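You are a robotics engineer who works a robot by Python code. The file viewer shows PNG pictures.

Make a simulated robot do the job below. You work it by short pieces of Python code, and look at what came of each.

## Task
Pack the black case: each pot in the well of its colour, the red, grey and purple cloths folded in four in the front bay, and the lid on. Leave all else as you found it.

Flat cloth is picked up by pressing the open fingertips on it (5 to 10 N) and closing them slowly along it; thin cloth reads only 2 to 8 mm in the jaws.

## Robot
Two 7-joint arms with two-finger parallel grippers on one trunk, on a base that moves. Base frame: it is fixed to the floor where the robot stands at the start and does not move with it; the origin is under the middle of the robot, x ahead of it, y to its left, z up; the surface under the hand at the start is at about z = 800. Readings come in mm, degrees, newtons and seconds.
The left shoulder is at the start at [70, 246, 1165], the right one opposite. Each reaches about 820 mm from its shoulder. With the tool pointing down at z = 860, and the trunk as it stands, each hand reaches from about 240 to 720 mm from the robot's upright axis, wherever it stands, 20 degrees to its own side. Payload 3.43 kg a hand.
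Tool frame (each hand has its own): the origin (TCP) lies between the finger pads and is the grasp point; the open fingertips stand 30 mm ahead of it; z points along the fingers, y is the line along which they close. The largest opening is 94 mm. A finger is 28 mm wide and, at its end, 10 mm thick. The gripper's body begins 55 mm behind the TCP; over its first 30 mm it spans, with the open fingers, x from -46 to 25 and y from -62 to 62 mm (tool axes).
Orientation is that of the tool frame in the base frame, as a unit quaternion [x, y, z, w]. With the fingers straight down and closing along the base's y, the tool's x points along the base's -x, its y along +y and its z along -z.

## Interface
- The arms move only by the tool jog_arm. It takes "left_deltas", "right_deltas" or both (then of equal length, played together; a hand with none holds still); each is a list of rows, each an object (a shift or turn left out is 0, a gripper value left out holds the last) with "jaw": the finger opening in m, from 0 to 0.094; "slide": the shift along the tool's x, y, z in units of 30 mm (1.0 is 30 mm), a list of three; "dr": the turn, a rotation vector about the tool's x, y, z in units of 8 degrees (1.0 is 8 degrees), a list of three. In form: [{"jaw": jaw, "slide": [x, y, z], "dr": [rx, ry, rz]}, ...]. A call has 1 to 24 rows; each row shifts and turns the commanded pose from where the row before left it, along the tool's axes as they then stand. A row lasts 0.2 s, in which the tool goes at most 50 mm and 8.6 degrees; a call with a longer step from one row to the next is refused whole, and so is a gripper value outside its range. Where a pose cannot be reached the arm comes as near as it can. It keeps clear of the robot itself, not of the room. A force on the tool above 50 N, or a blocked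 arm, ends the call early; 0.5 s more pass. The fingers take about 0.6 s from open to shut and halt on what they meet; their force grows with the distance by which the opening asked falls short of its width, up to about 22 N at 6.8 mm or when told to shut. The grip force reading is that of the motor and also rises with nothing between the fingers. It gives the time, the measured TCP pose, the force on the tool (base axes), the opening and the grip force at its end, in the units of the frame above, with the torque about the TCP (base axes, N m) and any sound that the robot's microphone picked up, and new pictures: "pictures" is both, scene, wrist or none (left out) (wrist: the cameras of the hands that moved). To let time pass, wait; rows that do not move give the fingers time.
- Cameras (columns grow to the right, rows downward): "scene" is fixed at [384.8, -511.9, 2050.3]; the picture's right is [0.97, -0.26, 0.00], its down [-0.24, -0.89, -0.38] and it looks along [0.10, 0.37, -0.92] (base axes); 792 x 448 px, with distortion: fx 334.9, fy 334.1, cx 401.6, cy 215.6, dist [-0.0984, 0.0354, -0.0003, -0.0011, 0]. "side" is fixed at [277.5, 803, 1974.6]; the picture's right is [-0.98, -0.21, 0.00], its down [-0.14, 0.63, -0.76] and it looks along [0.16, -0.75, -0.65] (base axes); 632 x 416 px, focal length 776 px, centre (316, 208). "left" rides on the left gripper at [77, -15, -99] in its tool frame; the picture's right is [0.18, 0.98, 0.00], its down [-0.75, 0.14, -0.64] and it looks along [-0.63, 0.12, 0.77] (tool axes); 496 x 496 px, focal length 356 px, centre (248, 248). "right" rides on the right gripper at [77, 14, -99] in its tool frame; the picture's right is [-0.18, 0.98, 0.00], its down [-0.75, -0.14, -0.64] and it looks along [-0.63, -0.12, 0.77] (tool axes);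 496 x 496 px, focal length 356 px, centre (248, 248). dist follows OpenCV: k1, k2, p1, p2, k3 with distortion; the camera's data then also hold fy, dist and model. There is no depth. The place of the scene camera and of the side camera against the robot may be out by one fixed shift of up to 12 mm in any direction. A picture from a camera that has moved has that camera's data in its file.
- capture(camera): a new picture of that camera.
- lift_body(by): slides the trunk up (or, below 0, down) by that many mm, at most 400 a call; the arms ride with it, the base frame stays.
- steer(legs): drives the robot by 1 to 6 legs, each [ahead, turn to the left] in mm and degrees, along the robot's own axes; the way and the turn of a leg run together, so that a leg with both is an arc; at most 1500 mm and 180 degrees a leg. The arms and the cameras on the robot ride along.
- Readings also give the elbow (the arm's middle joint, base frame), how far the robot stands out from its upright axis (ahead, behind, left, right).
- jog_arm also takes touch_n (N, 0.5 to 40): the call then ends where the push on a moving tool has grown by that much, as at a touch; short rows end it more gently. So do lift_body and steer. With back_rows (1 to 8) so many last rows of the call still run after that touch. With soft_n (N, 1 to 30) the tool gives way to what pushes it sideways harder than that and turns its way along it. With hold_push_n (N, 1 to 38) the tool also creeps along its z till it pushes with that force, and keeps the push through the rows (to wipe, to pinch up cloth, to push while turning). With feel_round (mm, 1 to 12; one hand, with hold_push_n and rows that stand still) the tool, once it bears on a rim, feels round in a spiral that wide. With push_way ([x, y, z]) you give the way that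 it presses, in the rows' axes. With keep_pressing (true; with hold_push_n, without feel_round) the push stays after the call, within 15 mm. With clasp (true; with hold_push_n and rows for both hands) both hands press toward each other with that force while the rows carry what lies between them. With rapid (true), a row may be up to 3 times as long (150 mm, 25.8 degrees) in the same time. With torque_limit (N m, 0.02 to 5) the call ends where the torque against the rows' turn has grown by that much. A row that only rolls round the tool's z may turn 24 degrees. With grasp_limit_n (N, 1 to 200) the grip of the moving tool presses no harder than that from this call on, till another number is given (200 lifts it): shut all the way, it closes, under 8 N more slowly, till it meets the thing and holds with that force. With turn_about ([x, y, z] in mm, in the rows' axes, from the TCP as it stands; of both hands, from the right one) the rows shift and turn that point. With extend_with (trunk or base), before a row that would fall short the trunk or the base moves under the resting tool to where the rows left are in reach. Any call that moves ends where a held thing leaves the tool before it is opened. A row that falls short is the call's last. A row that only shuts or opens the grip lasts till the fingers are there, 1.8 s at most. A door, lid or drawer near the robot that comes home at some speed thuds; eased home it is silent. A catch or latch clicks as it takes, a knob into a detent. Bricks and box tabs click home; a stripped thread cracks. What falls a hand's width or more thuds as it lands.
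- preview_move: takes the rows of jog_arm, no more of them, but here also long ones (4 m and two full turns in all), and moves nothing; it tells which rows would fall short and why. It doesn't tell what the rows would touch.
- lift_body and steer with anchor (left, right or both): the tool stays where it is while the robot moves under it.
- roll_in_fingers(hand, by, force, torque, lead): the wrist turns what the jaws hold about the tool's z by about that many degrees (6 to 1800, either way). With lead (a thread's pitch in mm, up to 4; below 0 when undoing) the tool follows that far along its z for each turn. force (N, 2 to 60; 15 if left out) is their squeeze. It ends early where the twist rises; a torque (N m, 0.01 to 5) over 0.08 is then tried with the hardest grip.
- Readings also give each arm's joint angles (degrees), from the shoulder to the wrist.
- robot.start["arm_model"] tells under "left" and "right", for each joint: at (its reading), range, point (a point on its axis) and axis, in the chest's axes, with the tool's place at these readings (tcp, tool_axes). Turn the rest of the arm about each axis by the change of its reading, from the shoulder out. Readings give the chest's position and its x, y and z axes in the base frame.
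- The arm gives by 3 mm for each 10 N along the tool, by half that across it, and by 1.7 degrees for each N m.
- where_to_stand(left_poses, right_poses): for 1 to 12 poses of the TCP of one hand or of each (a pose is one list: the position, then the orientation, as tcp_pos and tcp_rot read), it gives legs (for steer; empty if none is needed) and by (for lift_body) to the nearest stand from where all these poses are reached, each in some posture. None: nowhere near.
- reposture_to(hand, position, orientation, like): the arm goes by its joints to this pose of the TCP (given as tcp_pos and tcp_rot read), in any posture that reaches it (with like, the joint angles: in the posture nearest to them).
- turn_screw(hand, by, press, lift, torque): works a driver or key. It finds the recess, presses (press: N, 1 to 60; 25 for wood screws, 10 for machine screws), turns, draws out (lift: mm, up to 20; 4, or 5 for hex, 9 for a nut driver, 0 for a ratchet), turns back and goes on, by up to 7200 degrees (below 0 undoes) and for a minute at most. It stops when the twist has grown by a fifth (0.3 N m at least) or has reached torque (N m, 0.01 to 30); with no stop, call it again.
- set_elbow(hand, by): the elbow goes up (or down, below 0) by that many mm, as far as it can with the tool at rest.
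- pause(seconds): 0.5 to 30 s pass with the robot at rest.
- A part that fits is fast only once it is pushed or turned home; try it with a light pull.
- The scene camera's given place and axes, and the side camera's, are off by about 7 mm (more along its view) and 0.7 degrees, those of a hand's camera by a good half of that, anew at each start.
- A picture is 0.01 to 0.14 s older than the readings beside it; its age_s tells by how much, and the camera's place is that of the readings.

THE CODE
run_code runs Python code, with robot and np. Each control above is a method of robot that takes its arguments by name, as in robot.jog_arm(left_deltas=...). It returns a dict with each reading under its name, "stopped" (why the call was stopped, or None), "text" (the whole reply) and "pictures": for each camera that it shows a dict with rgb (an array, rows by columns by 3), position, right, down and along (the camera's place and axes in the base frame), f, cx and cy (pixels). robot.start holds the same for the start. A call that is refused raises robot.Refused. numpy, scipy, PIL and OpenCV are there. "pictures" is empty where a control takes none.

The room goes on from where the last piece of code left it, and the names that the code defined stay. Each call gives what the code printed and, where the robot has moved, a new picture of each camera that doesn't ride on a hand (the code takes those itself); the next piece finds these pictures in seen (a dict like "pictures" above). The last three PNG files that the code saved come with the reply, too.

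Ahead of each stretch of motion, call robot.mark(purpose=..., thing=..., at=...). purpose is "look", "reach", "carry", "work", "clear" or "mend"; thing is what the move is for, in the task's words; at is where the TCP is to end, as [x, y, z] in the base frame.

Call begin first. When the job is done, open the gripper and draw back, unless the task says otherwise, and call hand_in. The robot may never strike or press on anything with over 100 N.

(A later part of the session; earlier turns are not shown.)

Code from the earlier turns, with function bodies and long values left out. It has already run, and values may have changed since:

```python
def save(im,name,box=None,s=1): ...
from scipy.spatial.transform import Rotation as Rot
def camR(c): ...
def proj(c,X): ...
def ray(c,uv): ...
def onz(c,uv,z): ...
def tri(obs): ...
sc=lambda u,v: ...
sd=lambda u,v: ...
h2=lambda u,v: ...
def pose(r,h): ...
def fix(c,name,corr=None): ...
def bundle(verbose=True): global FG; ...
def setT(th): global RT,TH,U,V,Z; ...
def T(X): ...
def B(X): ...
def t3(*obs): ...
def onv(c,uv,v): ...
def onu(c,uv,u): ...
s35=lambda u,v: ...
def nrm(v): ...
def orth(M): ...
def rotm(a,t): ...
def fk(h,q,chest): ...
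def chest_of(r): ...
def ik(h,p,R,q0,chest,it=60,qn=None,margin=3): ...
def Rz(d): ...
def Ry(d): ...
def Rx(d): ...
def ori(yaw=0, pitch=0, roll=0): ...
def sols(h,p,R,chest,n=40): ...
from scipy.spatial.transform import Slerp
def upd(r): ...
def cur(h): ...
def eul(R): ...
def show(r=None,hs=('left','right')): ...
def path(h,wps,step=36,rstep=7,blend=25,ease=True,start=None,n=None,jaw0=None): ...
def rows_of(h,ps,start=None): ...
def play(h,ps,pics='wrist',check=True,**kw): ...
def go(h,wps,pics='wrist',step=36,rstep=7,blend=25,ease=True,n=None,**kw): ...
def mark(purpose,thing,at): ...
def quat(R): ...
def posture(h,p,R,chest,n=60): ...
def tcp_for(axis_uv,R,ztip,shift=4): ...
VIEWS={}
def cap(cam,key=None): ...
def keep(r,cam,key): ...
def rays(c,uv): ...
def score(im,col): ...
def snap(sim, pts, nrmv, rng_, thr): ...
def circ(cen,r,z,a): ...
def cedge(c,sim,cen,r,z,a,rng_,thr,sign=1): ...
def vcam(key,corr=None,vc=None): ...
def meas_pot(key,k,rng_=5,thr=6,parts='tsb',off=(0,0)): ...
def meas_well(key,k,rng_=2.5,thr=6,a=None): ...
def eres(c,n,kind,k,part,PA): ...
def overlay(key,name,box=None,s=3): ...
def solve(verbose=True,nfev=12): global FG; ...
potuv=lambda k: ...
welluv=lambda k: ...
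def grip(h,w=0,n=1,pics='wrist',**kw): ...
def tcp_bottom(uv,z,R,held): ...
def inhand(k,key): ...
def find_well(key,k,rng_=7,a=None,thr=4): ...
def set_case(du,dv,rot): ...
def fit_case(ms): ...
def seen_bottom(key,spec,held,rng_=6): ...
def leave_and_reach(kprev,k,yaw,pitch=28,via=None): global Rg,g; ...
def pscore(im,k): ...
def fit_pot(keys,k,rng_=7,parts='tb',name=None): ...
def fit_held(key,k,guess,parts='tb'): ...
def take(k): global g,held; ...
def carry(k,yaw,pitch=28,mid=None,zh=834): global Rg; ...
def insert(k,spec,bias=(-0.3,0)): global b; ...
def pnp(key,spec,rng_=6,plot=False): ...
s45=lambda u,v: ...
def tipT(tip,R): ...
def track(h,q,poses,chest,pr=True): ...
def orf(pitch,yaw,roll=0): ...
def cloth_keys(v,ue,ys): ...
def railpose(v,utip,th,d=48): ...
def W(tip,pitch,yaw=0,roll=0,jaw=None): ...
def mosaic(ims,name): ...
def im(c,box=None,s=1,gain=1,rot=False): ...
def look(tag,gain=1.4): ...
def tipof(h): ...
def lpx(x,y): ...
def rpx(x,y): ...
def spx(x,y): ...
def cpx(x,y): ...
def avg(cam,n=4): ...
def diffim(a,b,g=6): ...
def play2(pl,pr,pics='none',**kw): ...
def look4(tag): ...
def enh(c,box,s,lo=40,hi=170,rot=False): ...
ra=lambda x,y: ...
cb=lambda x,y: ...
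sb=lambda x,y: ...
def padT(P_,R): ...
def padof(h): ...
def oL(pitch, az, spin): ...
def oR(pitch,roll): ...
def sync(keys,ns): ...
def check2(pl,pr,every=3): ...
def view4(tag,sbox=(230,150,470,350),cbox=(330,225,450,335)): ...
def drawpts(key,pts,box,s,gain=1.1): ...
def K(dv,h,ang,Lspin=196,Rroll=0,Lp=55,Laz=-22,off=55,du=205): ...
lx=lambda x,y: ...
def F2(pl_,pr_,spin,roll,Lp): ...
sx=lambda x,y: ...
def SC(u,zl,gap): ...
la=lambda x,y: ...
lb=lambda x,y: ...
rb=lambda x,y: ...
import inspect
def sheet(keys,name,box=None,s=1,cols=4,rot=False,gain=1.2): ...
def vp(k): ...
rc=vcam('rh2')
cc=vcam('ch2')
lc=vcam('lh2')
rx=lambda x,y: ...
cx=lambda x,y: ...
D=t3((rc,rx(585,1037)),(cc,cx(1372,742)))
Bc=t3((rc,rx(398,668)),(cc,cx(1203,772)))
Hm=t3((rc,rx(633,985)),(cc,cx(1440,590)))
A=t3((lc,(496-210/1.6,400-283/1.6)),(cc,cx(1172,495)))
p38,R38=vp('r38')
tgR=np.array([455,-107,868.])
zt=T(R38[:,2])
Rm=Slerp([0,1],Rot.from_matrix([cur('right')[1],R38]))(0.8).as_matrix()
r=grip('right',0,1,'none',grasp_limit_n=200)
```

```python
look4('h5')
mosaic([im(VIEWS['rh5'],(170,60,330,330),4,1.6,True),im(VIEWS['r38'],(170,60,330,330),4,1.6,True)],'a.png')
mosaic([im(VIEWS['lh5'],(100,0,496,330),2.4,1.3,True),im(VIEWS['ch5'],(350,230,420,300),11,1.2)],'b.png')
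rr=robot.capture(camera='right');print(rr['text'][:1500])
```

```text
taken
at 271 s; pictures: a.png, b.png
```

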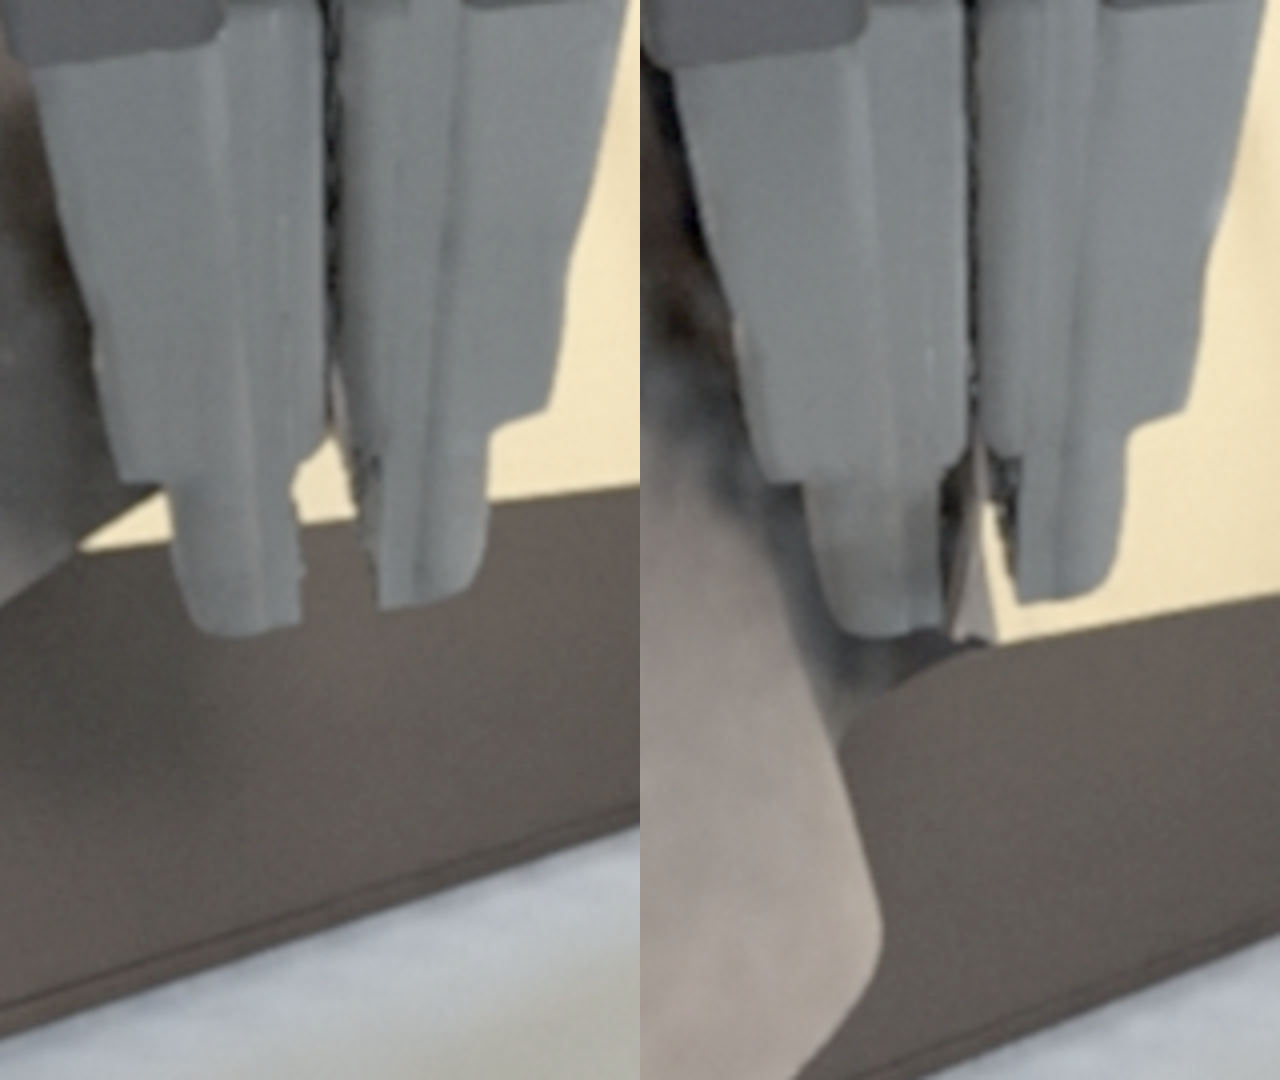

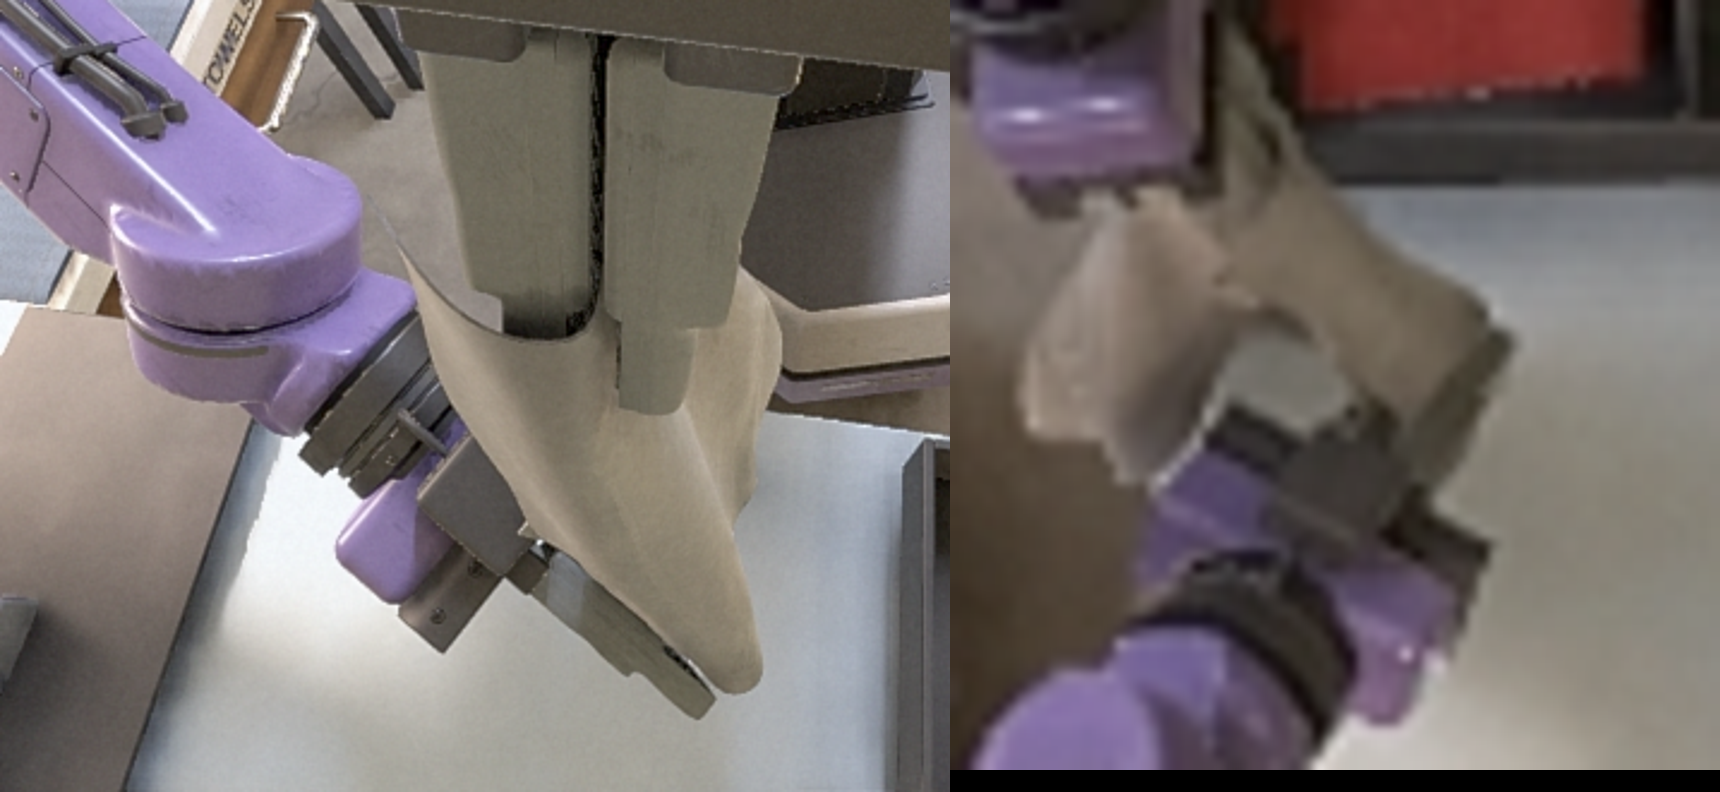

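```python
_,Rl39=vp('l39');_,Rr39=vp('r39')
PL0,PR0=padof('left'),padof('right');RL0,RR0=cur('left')[1],cur('right')[1]
d0=PR0-PL0;th0=np.degrees(np.arctan2(d0[0],-d0[2]));dd0=np.hypot(d0[0],d0[2]);print(d0,th0,dd0)
PL1=np.array([306,-186,1030.])
sL=Slerp([0,1],Rot.from_matrix([RL0,Rl39]));sR=Slerp([0,1],Rot.from_matrix([RR0,Rr39]))
def spread(t):
    pl=PL0+(PL1-PL0)*t;th=np.radians(th0+(102-th0)*t);d=dd0+(210-dd0)*min(1,t*3)
    return (pl,sL(t).as_matrix(),pl+np.array([d*np.sin(th),d0[1]*(1-t),-d*np.cos(th)]),sR(t).as_matrix())
pl,pr=sync([spread(t) for t in np.linspace(0,1,11)[1:]],[2]*10);check2(pl,pr)
```

```text
[  51.7   -7.1 -224.9] 12.946241882245697 230.79595460746296
pad distance [228 225 222 218 215 212 211 210 210 210 210 210 210 210 210 210 210 210 210 210]
left max step 8 mm 2.0 deg
    [ 93 -17 120  64  22 129  16] 0.0 elb [ 197.  192. 1125.] wr [ 350.  -67. 1274.]
    [ 89 -16 119  74  18 126  22] 0.0 elb [ 199.  199. 1106.] wr [ 316.  -76. 1259.]
    [ 85 -15 118  82  14 123  28] 0.0 elb [ 200.  203. 1089.] wr [ 283.  -85. 1241.]
    [ 83 -14 115  89   9 121  33] 0.0 elb [ 199.  204. 1075.] wr [ 251.  -94. 1221.]
    [ 81 -14 112  95   4 118  38] 0.0 elb [ 198.  203. 1063.] wr [ 220. -103. 1200.]
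    [ 79 -15 108  99  -1 116  43] 0.0 elb [ 196.  200. 1054.] wr [ 191. -112. 1177.]
    [ 78 -15 104 103  -7 114  47] 0.0 elb [ 195.  196. 1048.] wr [ 163. -121. 1153.]
    [ 78 -16 102 104  -9 113  49] 0.0 elb [ 194.  194. 1046.] wr [ 154. -125. 1145.]
right max step 16 mm 6.9 deg
    [101  77  55 116 -52 -12 -49] 0.0 elb [ 191. -490. 1098.] wr [ 393. -257.  966.]
    [103  73  61 107 -47 -33 -57] 0.0 elb [ 206. -479. 1108.] wr [ 443. -262. 1012.]
    [108  68  63 100 -45 -51 -63] 0.0 elb [ 223. -465. 1125.] wr [ 479. -256. 1064.]
    [112  63  65  94 -45 -67 -70] 0.0 elb [ 237. -448. 1143.] wr [ 501. -243. 1115.]
    [117  60  66  92 -46 -80 -77] 0.0 elb [ 243. -435. 1163.] wr [ 504. -224. 1165.]
    [122  58  66  94 -49 -91 -84] 0.0 elb [ 241. -430. 1182.] wr [ 488. -205. 1211.]
    [ 128   59   67   99  -52 -101  -91] 0.0 elb [ 230. -435. 1196.] wr [ 452. -190. 1249.]
    [ 130   59   68  102  -54 -104  -94] 0.0 elb [ 225. -439. 1199.] wr [ 437. -186. 1259.]
at 271 s; pictures: none, as the robot has not moved
```

```python
mark('mend','grey cloth',pr[-1][0])
r=play2(pl[:8],pr[:8]);show(r)
look4('h6')
mosaic([im(VIEWS['rh6'],(80,0,420,330),2.2,1.3,True),im(VIEWS['lh6'],(80,0,496,330),2.2,1.3,True)],'a.png')
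mosaic([im(VIEWS['sh6'],(230,120,500,400),3,1.1),im(VIEWS['ch6'],(320,200,460,320),6,1.1)],'b.png')
```

```text
t 273.1 stopped: None {}
left tcp [ 363.9 -126.8 1072.3] z [0.48, -0.21, -0.85] y [-0.08, -0.98, 0.2] gap 6.5 gf 3.8 F [0.5 0.8 0.4] q [85.3, -14.1, 116.2, 85.0, 14.0, 120.9, 30.5] elb [ 200.   206.2 1087. ] chest z 1097.1
right tcp [ 523.2 -139.6  934. ] z [0.19, 0.59, -0.78] y [-0.88, -0.25, -0.4] gap 6.2 gf 21.3 F [ 0.  -0.8 -0.7] q [109.9, 66.6, 63.5, 98.1, -44.6, -56.6, -64.9] elb [ 227.3 -458.9 1132. ] chest z 1097.1
at 274 s; pictures: scene, side, a.png, b.png
```

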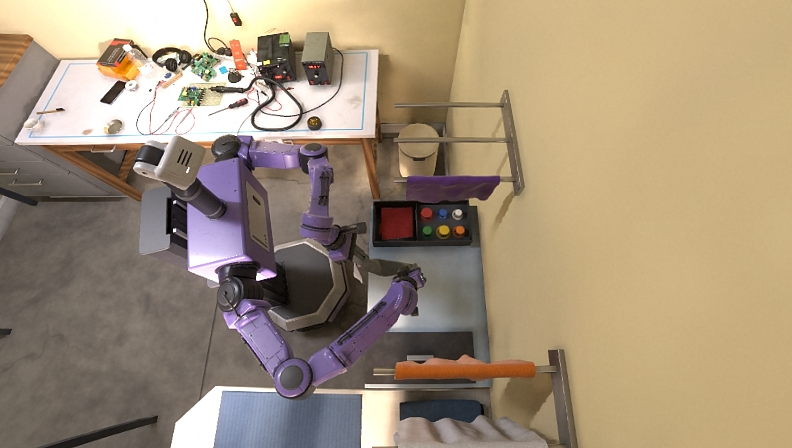

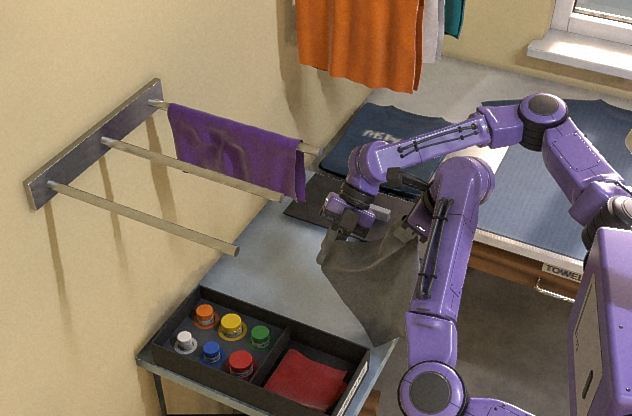

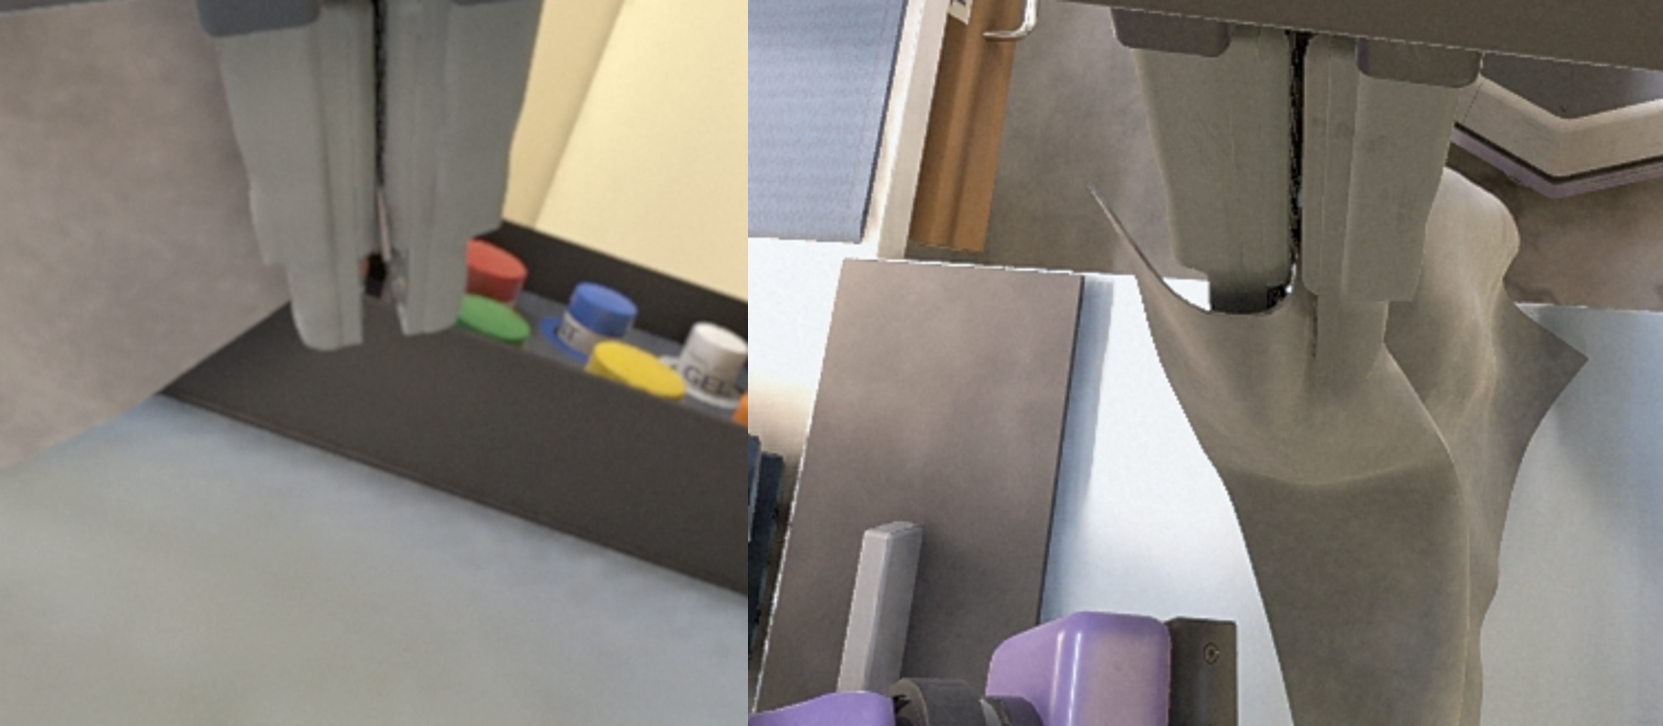

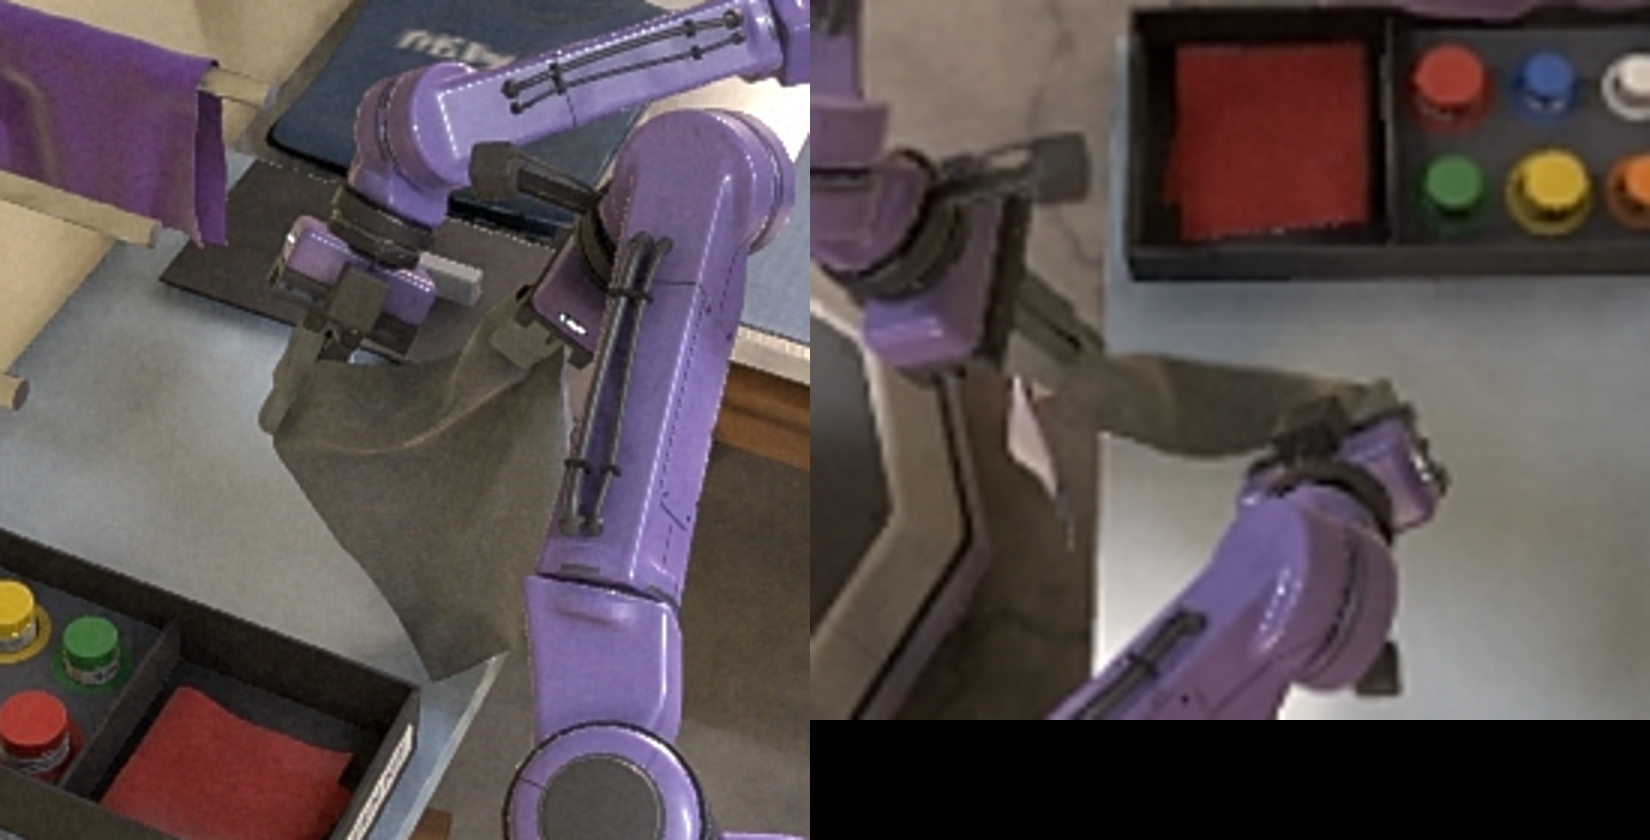

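```python
r=play2(pl[8:],pr[8:]);show(r)
look4('h7')
mosaic([im(VIEWS['rh7'],(80,0,420,330),2.2,1.3,True),im(VIEWS['lh7'],(80,0,496,330),2.2,1.3,True)],'a.png')
mosaic([im(VIEWS['sh7'],(270,120,540,400),3,1.1),im(VIEWS['ch7'],(310,200,450,320),6,1.1)],'b.png')
```

```text
t 280.3 stopped: None {}
left tcp [ 298.2 -182.8 1035.8] z [0.76, -0.31, -0.57] y [-0.21, -0.95, 0.23] gap 6.5 gf 3.3 F [1.3 2.3 0.4] q [80.0, -15.5, 101.9, 103.6, -7.2, 112.6, 51.1] elb [ 196.4  196.  1054. ] chest z 1095.0
right tcp [ 506.5 -186.4 1082.3] z [0.38, -0.01, -0.93] y [0.0, -1.0, 0.01] gap 6.2 gf 21.6 F [ 1.1 -0.   0.8] q [132.0, 59.0, 65.8, 102.5, -53.4, -103.0, -93.5] elb [ 222.3 -439.5 1201. ] chest z 1095.0
at 281 s; pictures: scene, side, a.png, b.png
```

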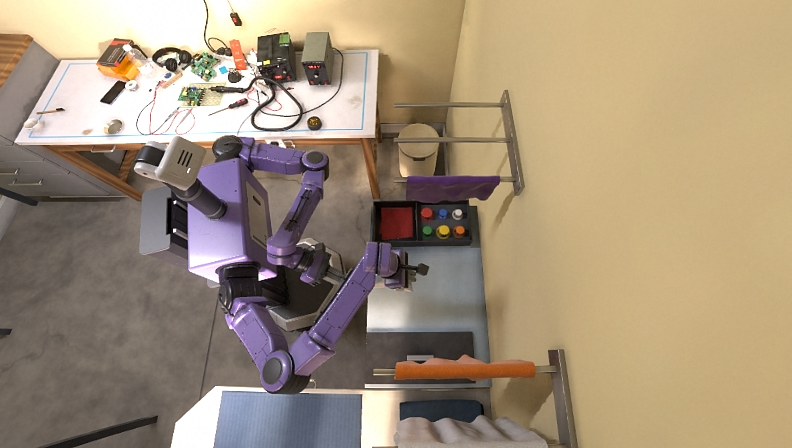

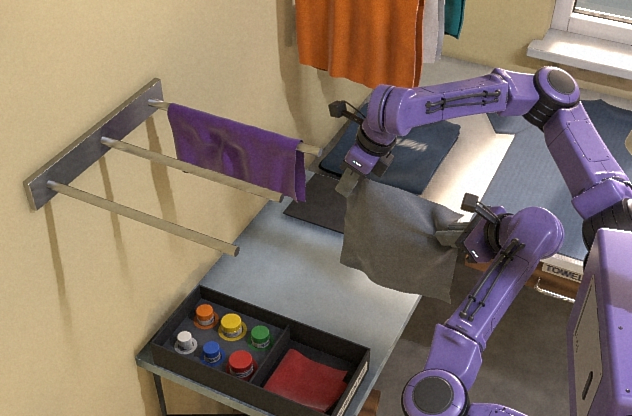

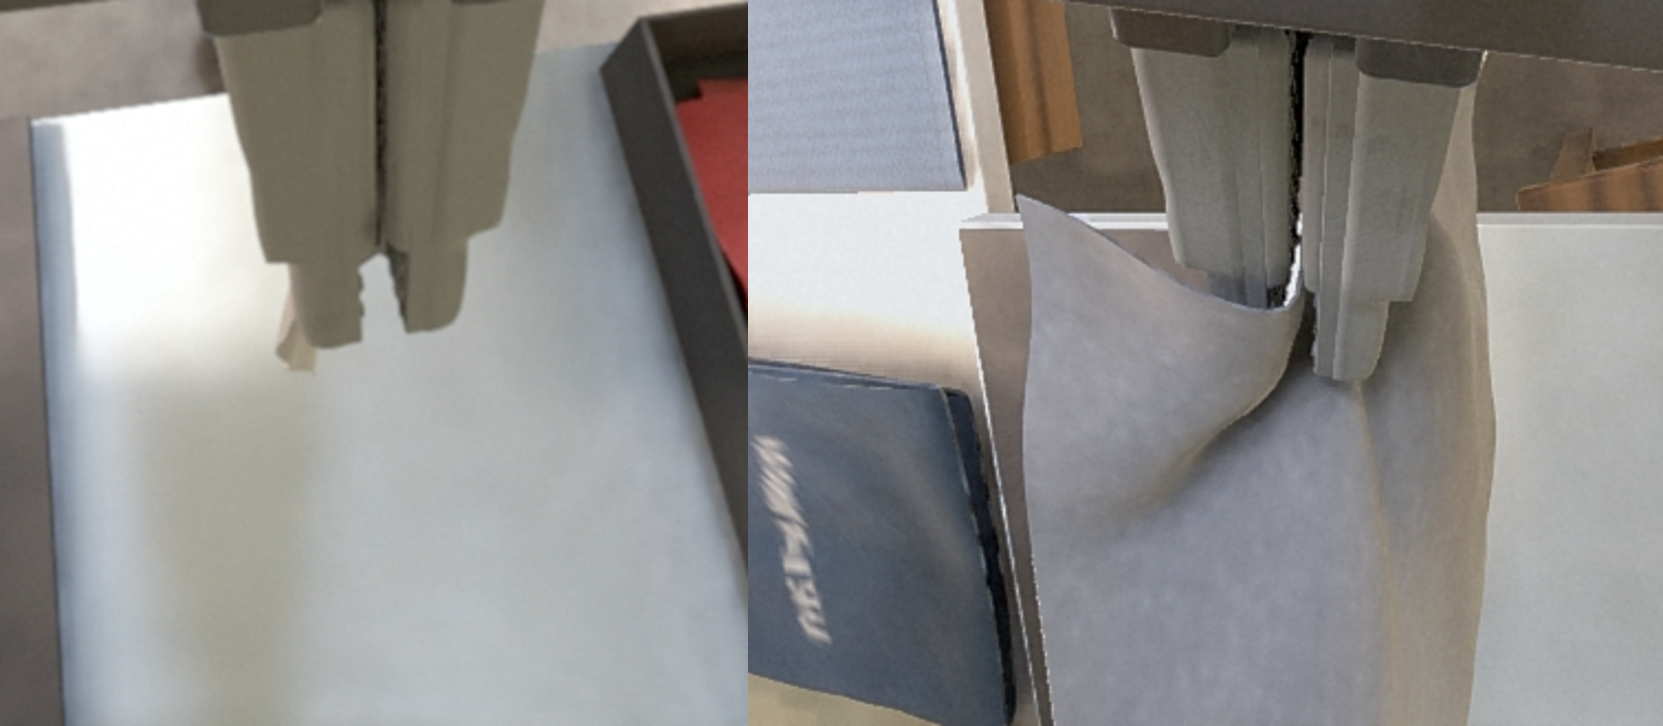

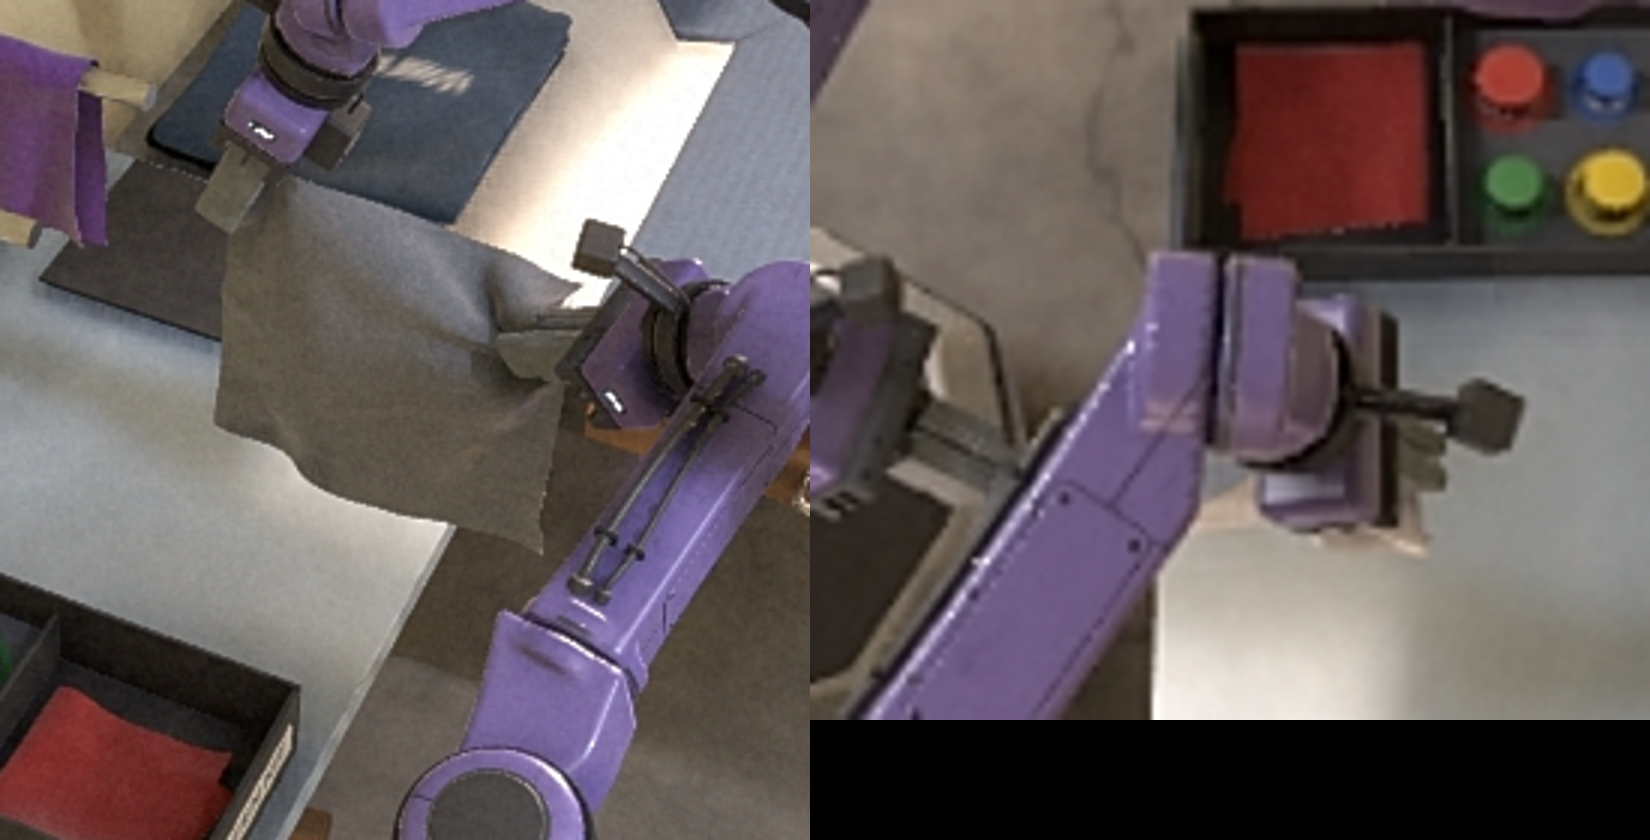

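```python
look4('h8')
mosaic([im(VIEWS['sh8'],(320,160,490,320),6,1.2),im(VIEWS['lh8'],(150,0,496,496),1.9,1.3,True)],'a.png')
mosaic([im(VIEWS['rh8'],(220,120,340,240),7,1.2,True),im(VIEWS['ch8'],(335,250,435,310),9,1.1)],'b.png')
```

```text
at 285 s; pictures: a.png, b.png
```

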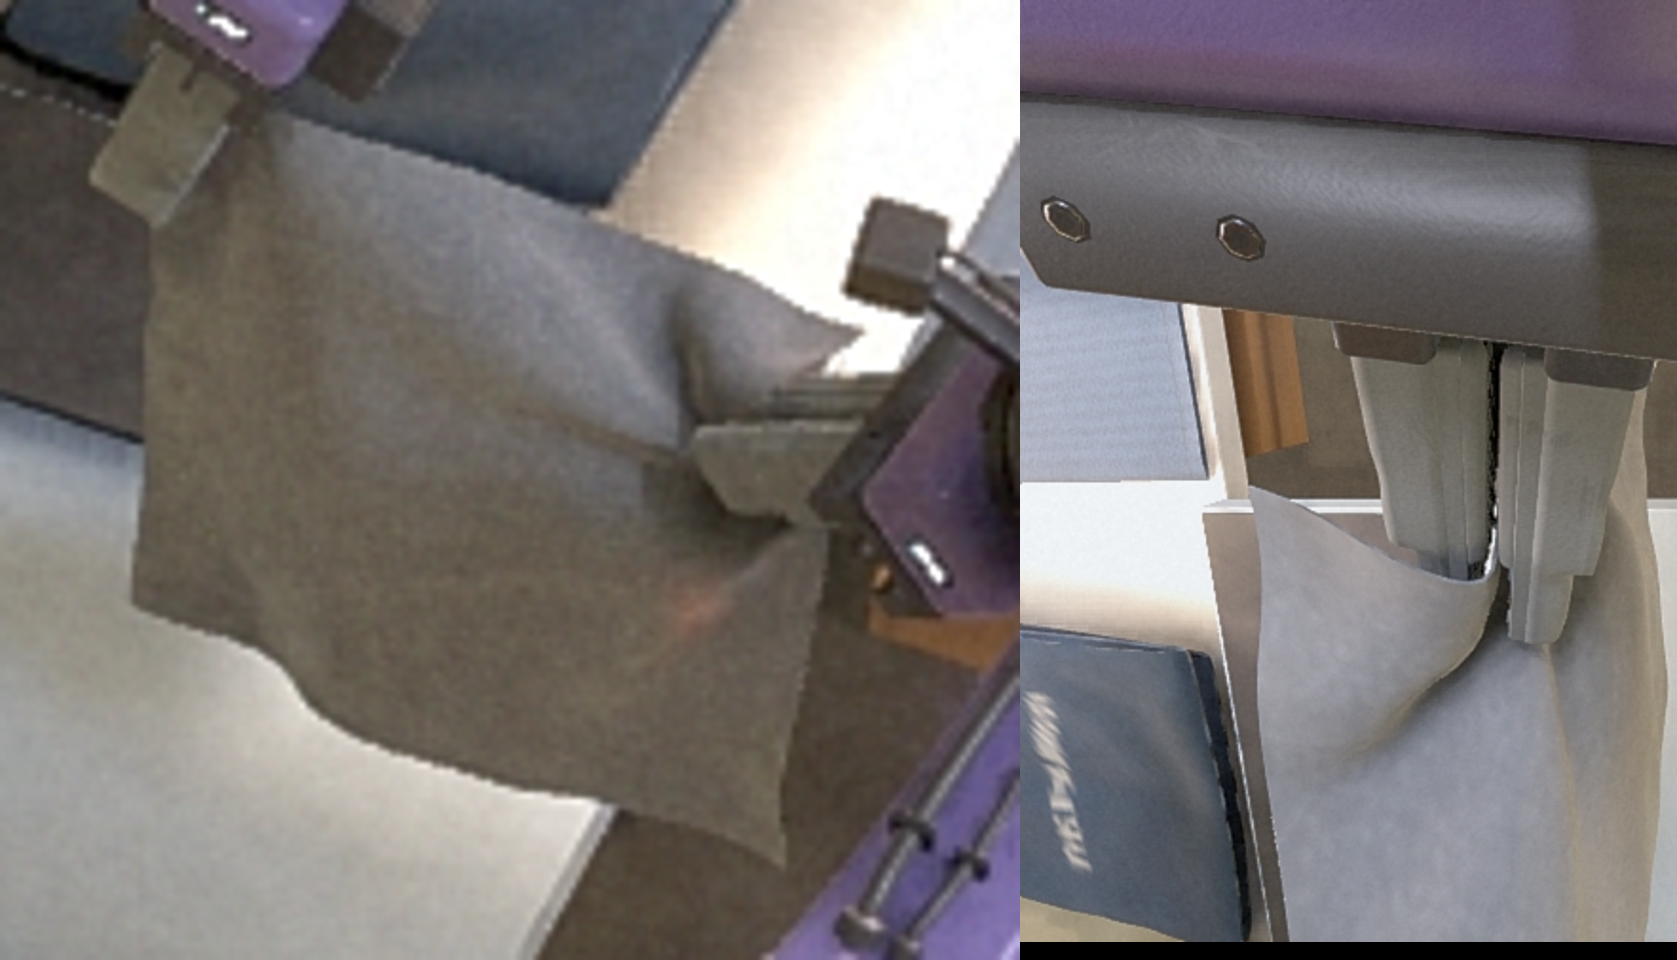

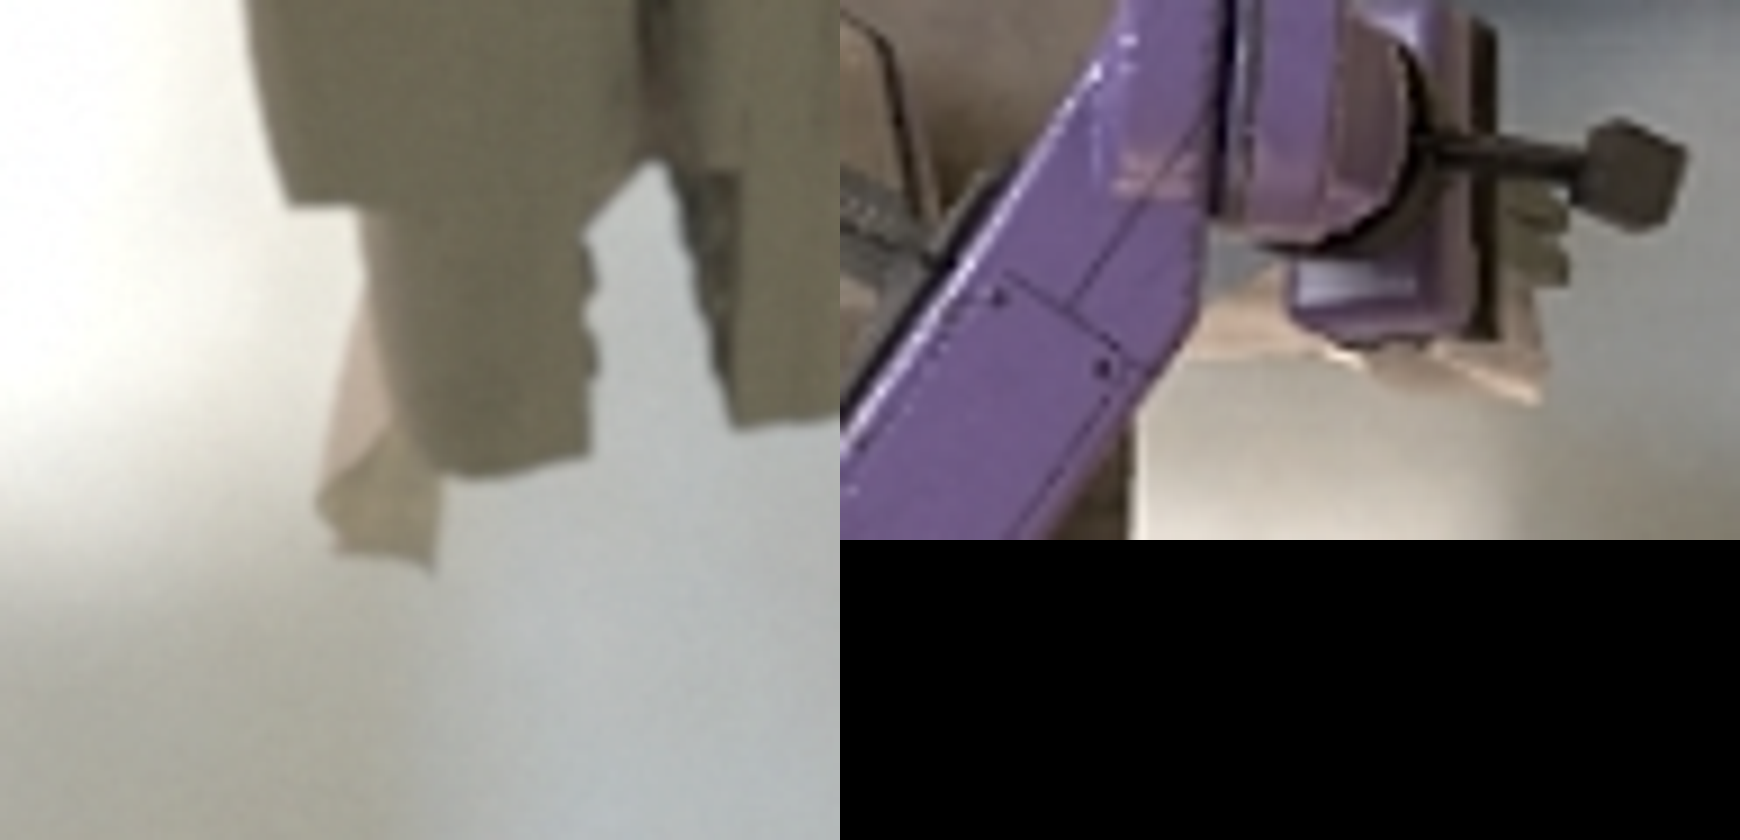

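```python
sc_=vcam('sh8');lc=vcam('lh8');rc=vcam('rh8');cc=vcam('ch8')
sx_=lambda x,y:(320+x/6-.5,160+y/6-.5)
A=t3((sc_,sx_(866,328)),(lc,(496-(1252-1020)/1.9-.5,496-485/1.9-.5)))
C=t3((sc_,sx_(133,603)),(rc,(340-433/7-.5,240-575/7-.5)))
print('A',A,'C',C)
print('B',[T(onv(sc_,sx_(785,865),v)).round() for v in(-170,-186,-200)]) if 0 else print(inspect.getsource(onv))
print([np.round(onv(sc_,sx_(785,865),v)) for v in(-170,-186,-200)])
print('pads',padof('left'),padof('right'),'A-pad',np.linalg.norm(A[0]-padof('left')),'C-pad',np.linalg.norm(C[0]-padof('right')))
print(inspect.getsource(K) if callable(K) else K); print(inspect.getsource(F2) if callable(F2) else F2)
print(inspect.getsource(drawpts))
```

```text
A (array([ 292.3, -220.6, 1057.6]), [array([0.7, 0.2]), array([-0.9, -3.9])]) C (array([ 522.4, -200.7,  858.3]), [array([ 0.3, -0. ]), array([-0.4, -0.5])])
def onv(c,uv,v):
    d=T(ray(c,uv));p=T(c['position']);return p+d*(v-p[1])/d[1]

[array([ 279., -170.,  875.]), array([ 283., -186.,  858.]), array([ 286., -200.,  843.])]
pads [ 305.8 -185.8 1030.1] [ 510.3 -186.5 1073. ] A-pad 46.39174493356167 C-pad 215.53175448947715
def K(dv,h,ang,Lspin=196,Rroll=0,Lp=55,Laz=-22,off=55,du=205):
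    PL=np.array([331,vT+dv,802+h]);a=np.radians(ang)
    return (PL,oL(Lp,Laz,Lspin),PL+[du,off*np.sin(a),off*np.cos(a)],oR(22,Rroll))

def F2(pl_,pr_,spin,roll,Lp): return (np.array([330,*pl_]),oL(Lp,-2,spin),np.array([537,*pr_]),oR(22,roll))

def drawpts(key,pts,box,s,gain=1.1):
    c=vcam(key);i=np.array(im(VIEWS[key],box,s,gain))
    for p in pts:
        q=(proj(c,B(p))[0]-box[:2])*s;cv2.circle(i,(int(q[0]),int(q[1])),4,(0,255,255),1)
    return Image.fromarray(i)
at 285 s; pictures: none, as the robot has not moved
```

```python
_,Rl41=vp('l41');_,Rr41=vp('r41')
sL=Slerp([0,1],Rot.from_matrix([cur('left')[1],Rl41]));sR=Slerp([0,1],Rot.from_matrix([cur('right')[1],Rr41]))
def K2(u,v,z,a,t,du=208):
    PL=np.array([u,v,z],float);a=np.radians(a)
    return (PL,sL(t).as_matrix(),PL+[du,43*np.sin(a),43*np.cos(a)],sR(t).as_matrix())
keys=[K2(315,-180,988,0,0.1),K2(316,-160,958,8,0.3),K2(316,-128,930,20,0.55),K2(316,-90,902,32,0.8),K2(316,-52,880,40,1)]
pl,pr=sync(keys,[3,3,3,3,4]);check2(pl,pr)
mark('mend','grey cloth',pl[-1][0])
r=play2(pl,pr);show(r)
look4('h9')
mosaic([im(VIEWS['lh9'],(80,0,496,420),1.9,1.2,True),im(VIEWS['rh9'],(80,0,496,330),2.0,1.2,True)],'a.png')
mosaic([im(VIEWS['sh9'],(270,200,500,400),3.6,1.1),im(VIEWS['ch9'],(320,220,450,320),6.5,1.1)],'b.png')
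```

```text
pad distance [211 212 212 212 212 212 212 212 212 212 212 212 212 212 212 212]
left max step 16 mm 1.8 deg
    [ 78 -15 100 103  -8 111  53] 0.0 elb [ 195.  197. 1045.] wr [ 157. -126. 1129.]
    [ 75 -13  96 104 -12 110  57] 0.0 elb [ 192.  205. 1028.] wr [ 160. -123. 1092.]
    [ 74 -10  92 106 -16 113  62] 0.0 elb [ 191.  221. 1018.] wr [ 157. -110. 1063.]
    [ 73  -5  88 110 -20 116  66] 0.0 elb [ 188.  244. 1010.] wr [ 154.  -89. 1034.]
    [ 72   0  85 114 -24 118  70] 0.0 elb [ 184.  269. 1002.] wr [ 152.  -65. 1009.]
    [ 71   3  83 116 -26 119  73] 0.0 elb [179. 288. 998.] wr [152. -47. 994.]
    [ 71   3  83 116 -26 119  73] 0.0 elb [179. 288. 998.] wr [152. -47. 994.]
right max step 20 mm 1.4 deg
    [ 130   59   65  102  -56 -101  -94] 0.0 elb [ 227. -437. 1197.] wr [ 440. -182. 1243.]
    [126  56  64 103 -61 -97 -93] 0.0 elb [ 239. -426. 1192.] wr [ 448. -163. 1205.]
    [123  49  62 102 -64 -96 -89] 0.0 elb [ 260. -396. 1197.] wr [ 448. -119. 1174.]
    [119  39  61  98 -65 -95 -83] 0.0 elb [ 284. -348. 1200.] wr [ 448.  -61. 1141.]
    [115  28  60  91 -65 -96 -80] 0.0 elb [ 302. -296. 1194.] wr [ 448.   -6. 1109.]
    [112  21  59  85 -64 -97 -78] 0.0 elb [ 309. -257. 1186.] wr [ 448.   33. 1089.]
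    [112  21  59  85 -64 -97 -78] 0.0 elb [ 309. -257. 1186.] wr [ 448.   33. 1089.]
t 288.7 stopped: None {}
left tcp [308.2 -51.3 886.4] z [0.82, -0.02, -0.57] y [0.16, -0.95, 0.27] gap 6.5 gf 3.6 F [1.3 3.  1.1] q [71.2, 3.5, 82.8, 116.2, -26.3, 119.6, 72.1] elb [178.9 288.5 999. ] chest z 1095.7
right tcp [519.8 -19.9 922.6] z [0.38, -0.28, -0.88] y [-0.0, -0.95, 0.3] gap 6.2 gf 21.1 F [2.1 1.1 1.9] q [112.2, 20.8, 59.4, 85.2, -64.4, -96.4, -78.0] elb [ 308.4 -256.3 1188. ] chest z 1095.7
at 289 s; pictures: scene, side, a.png, b.png
```

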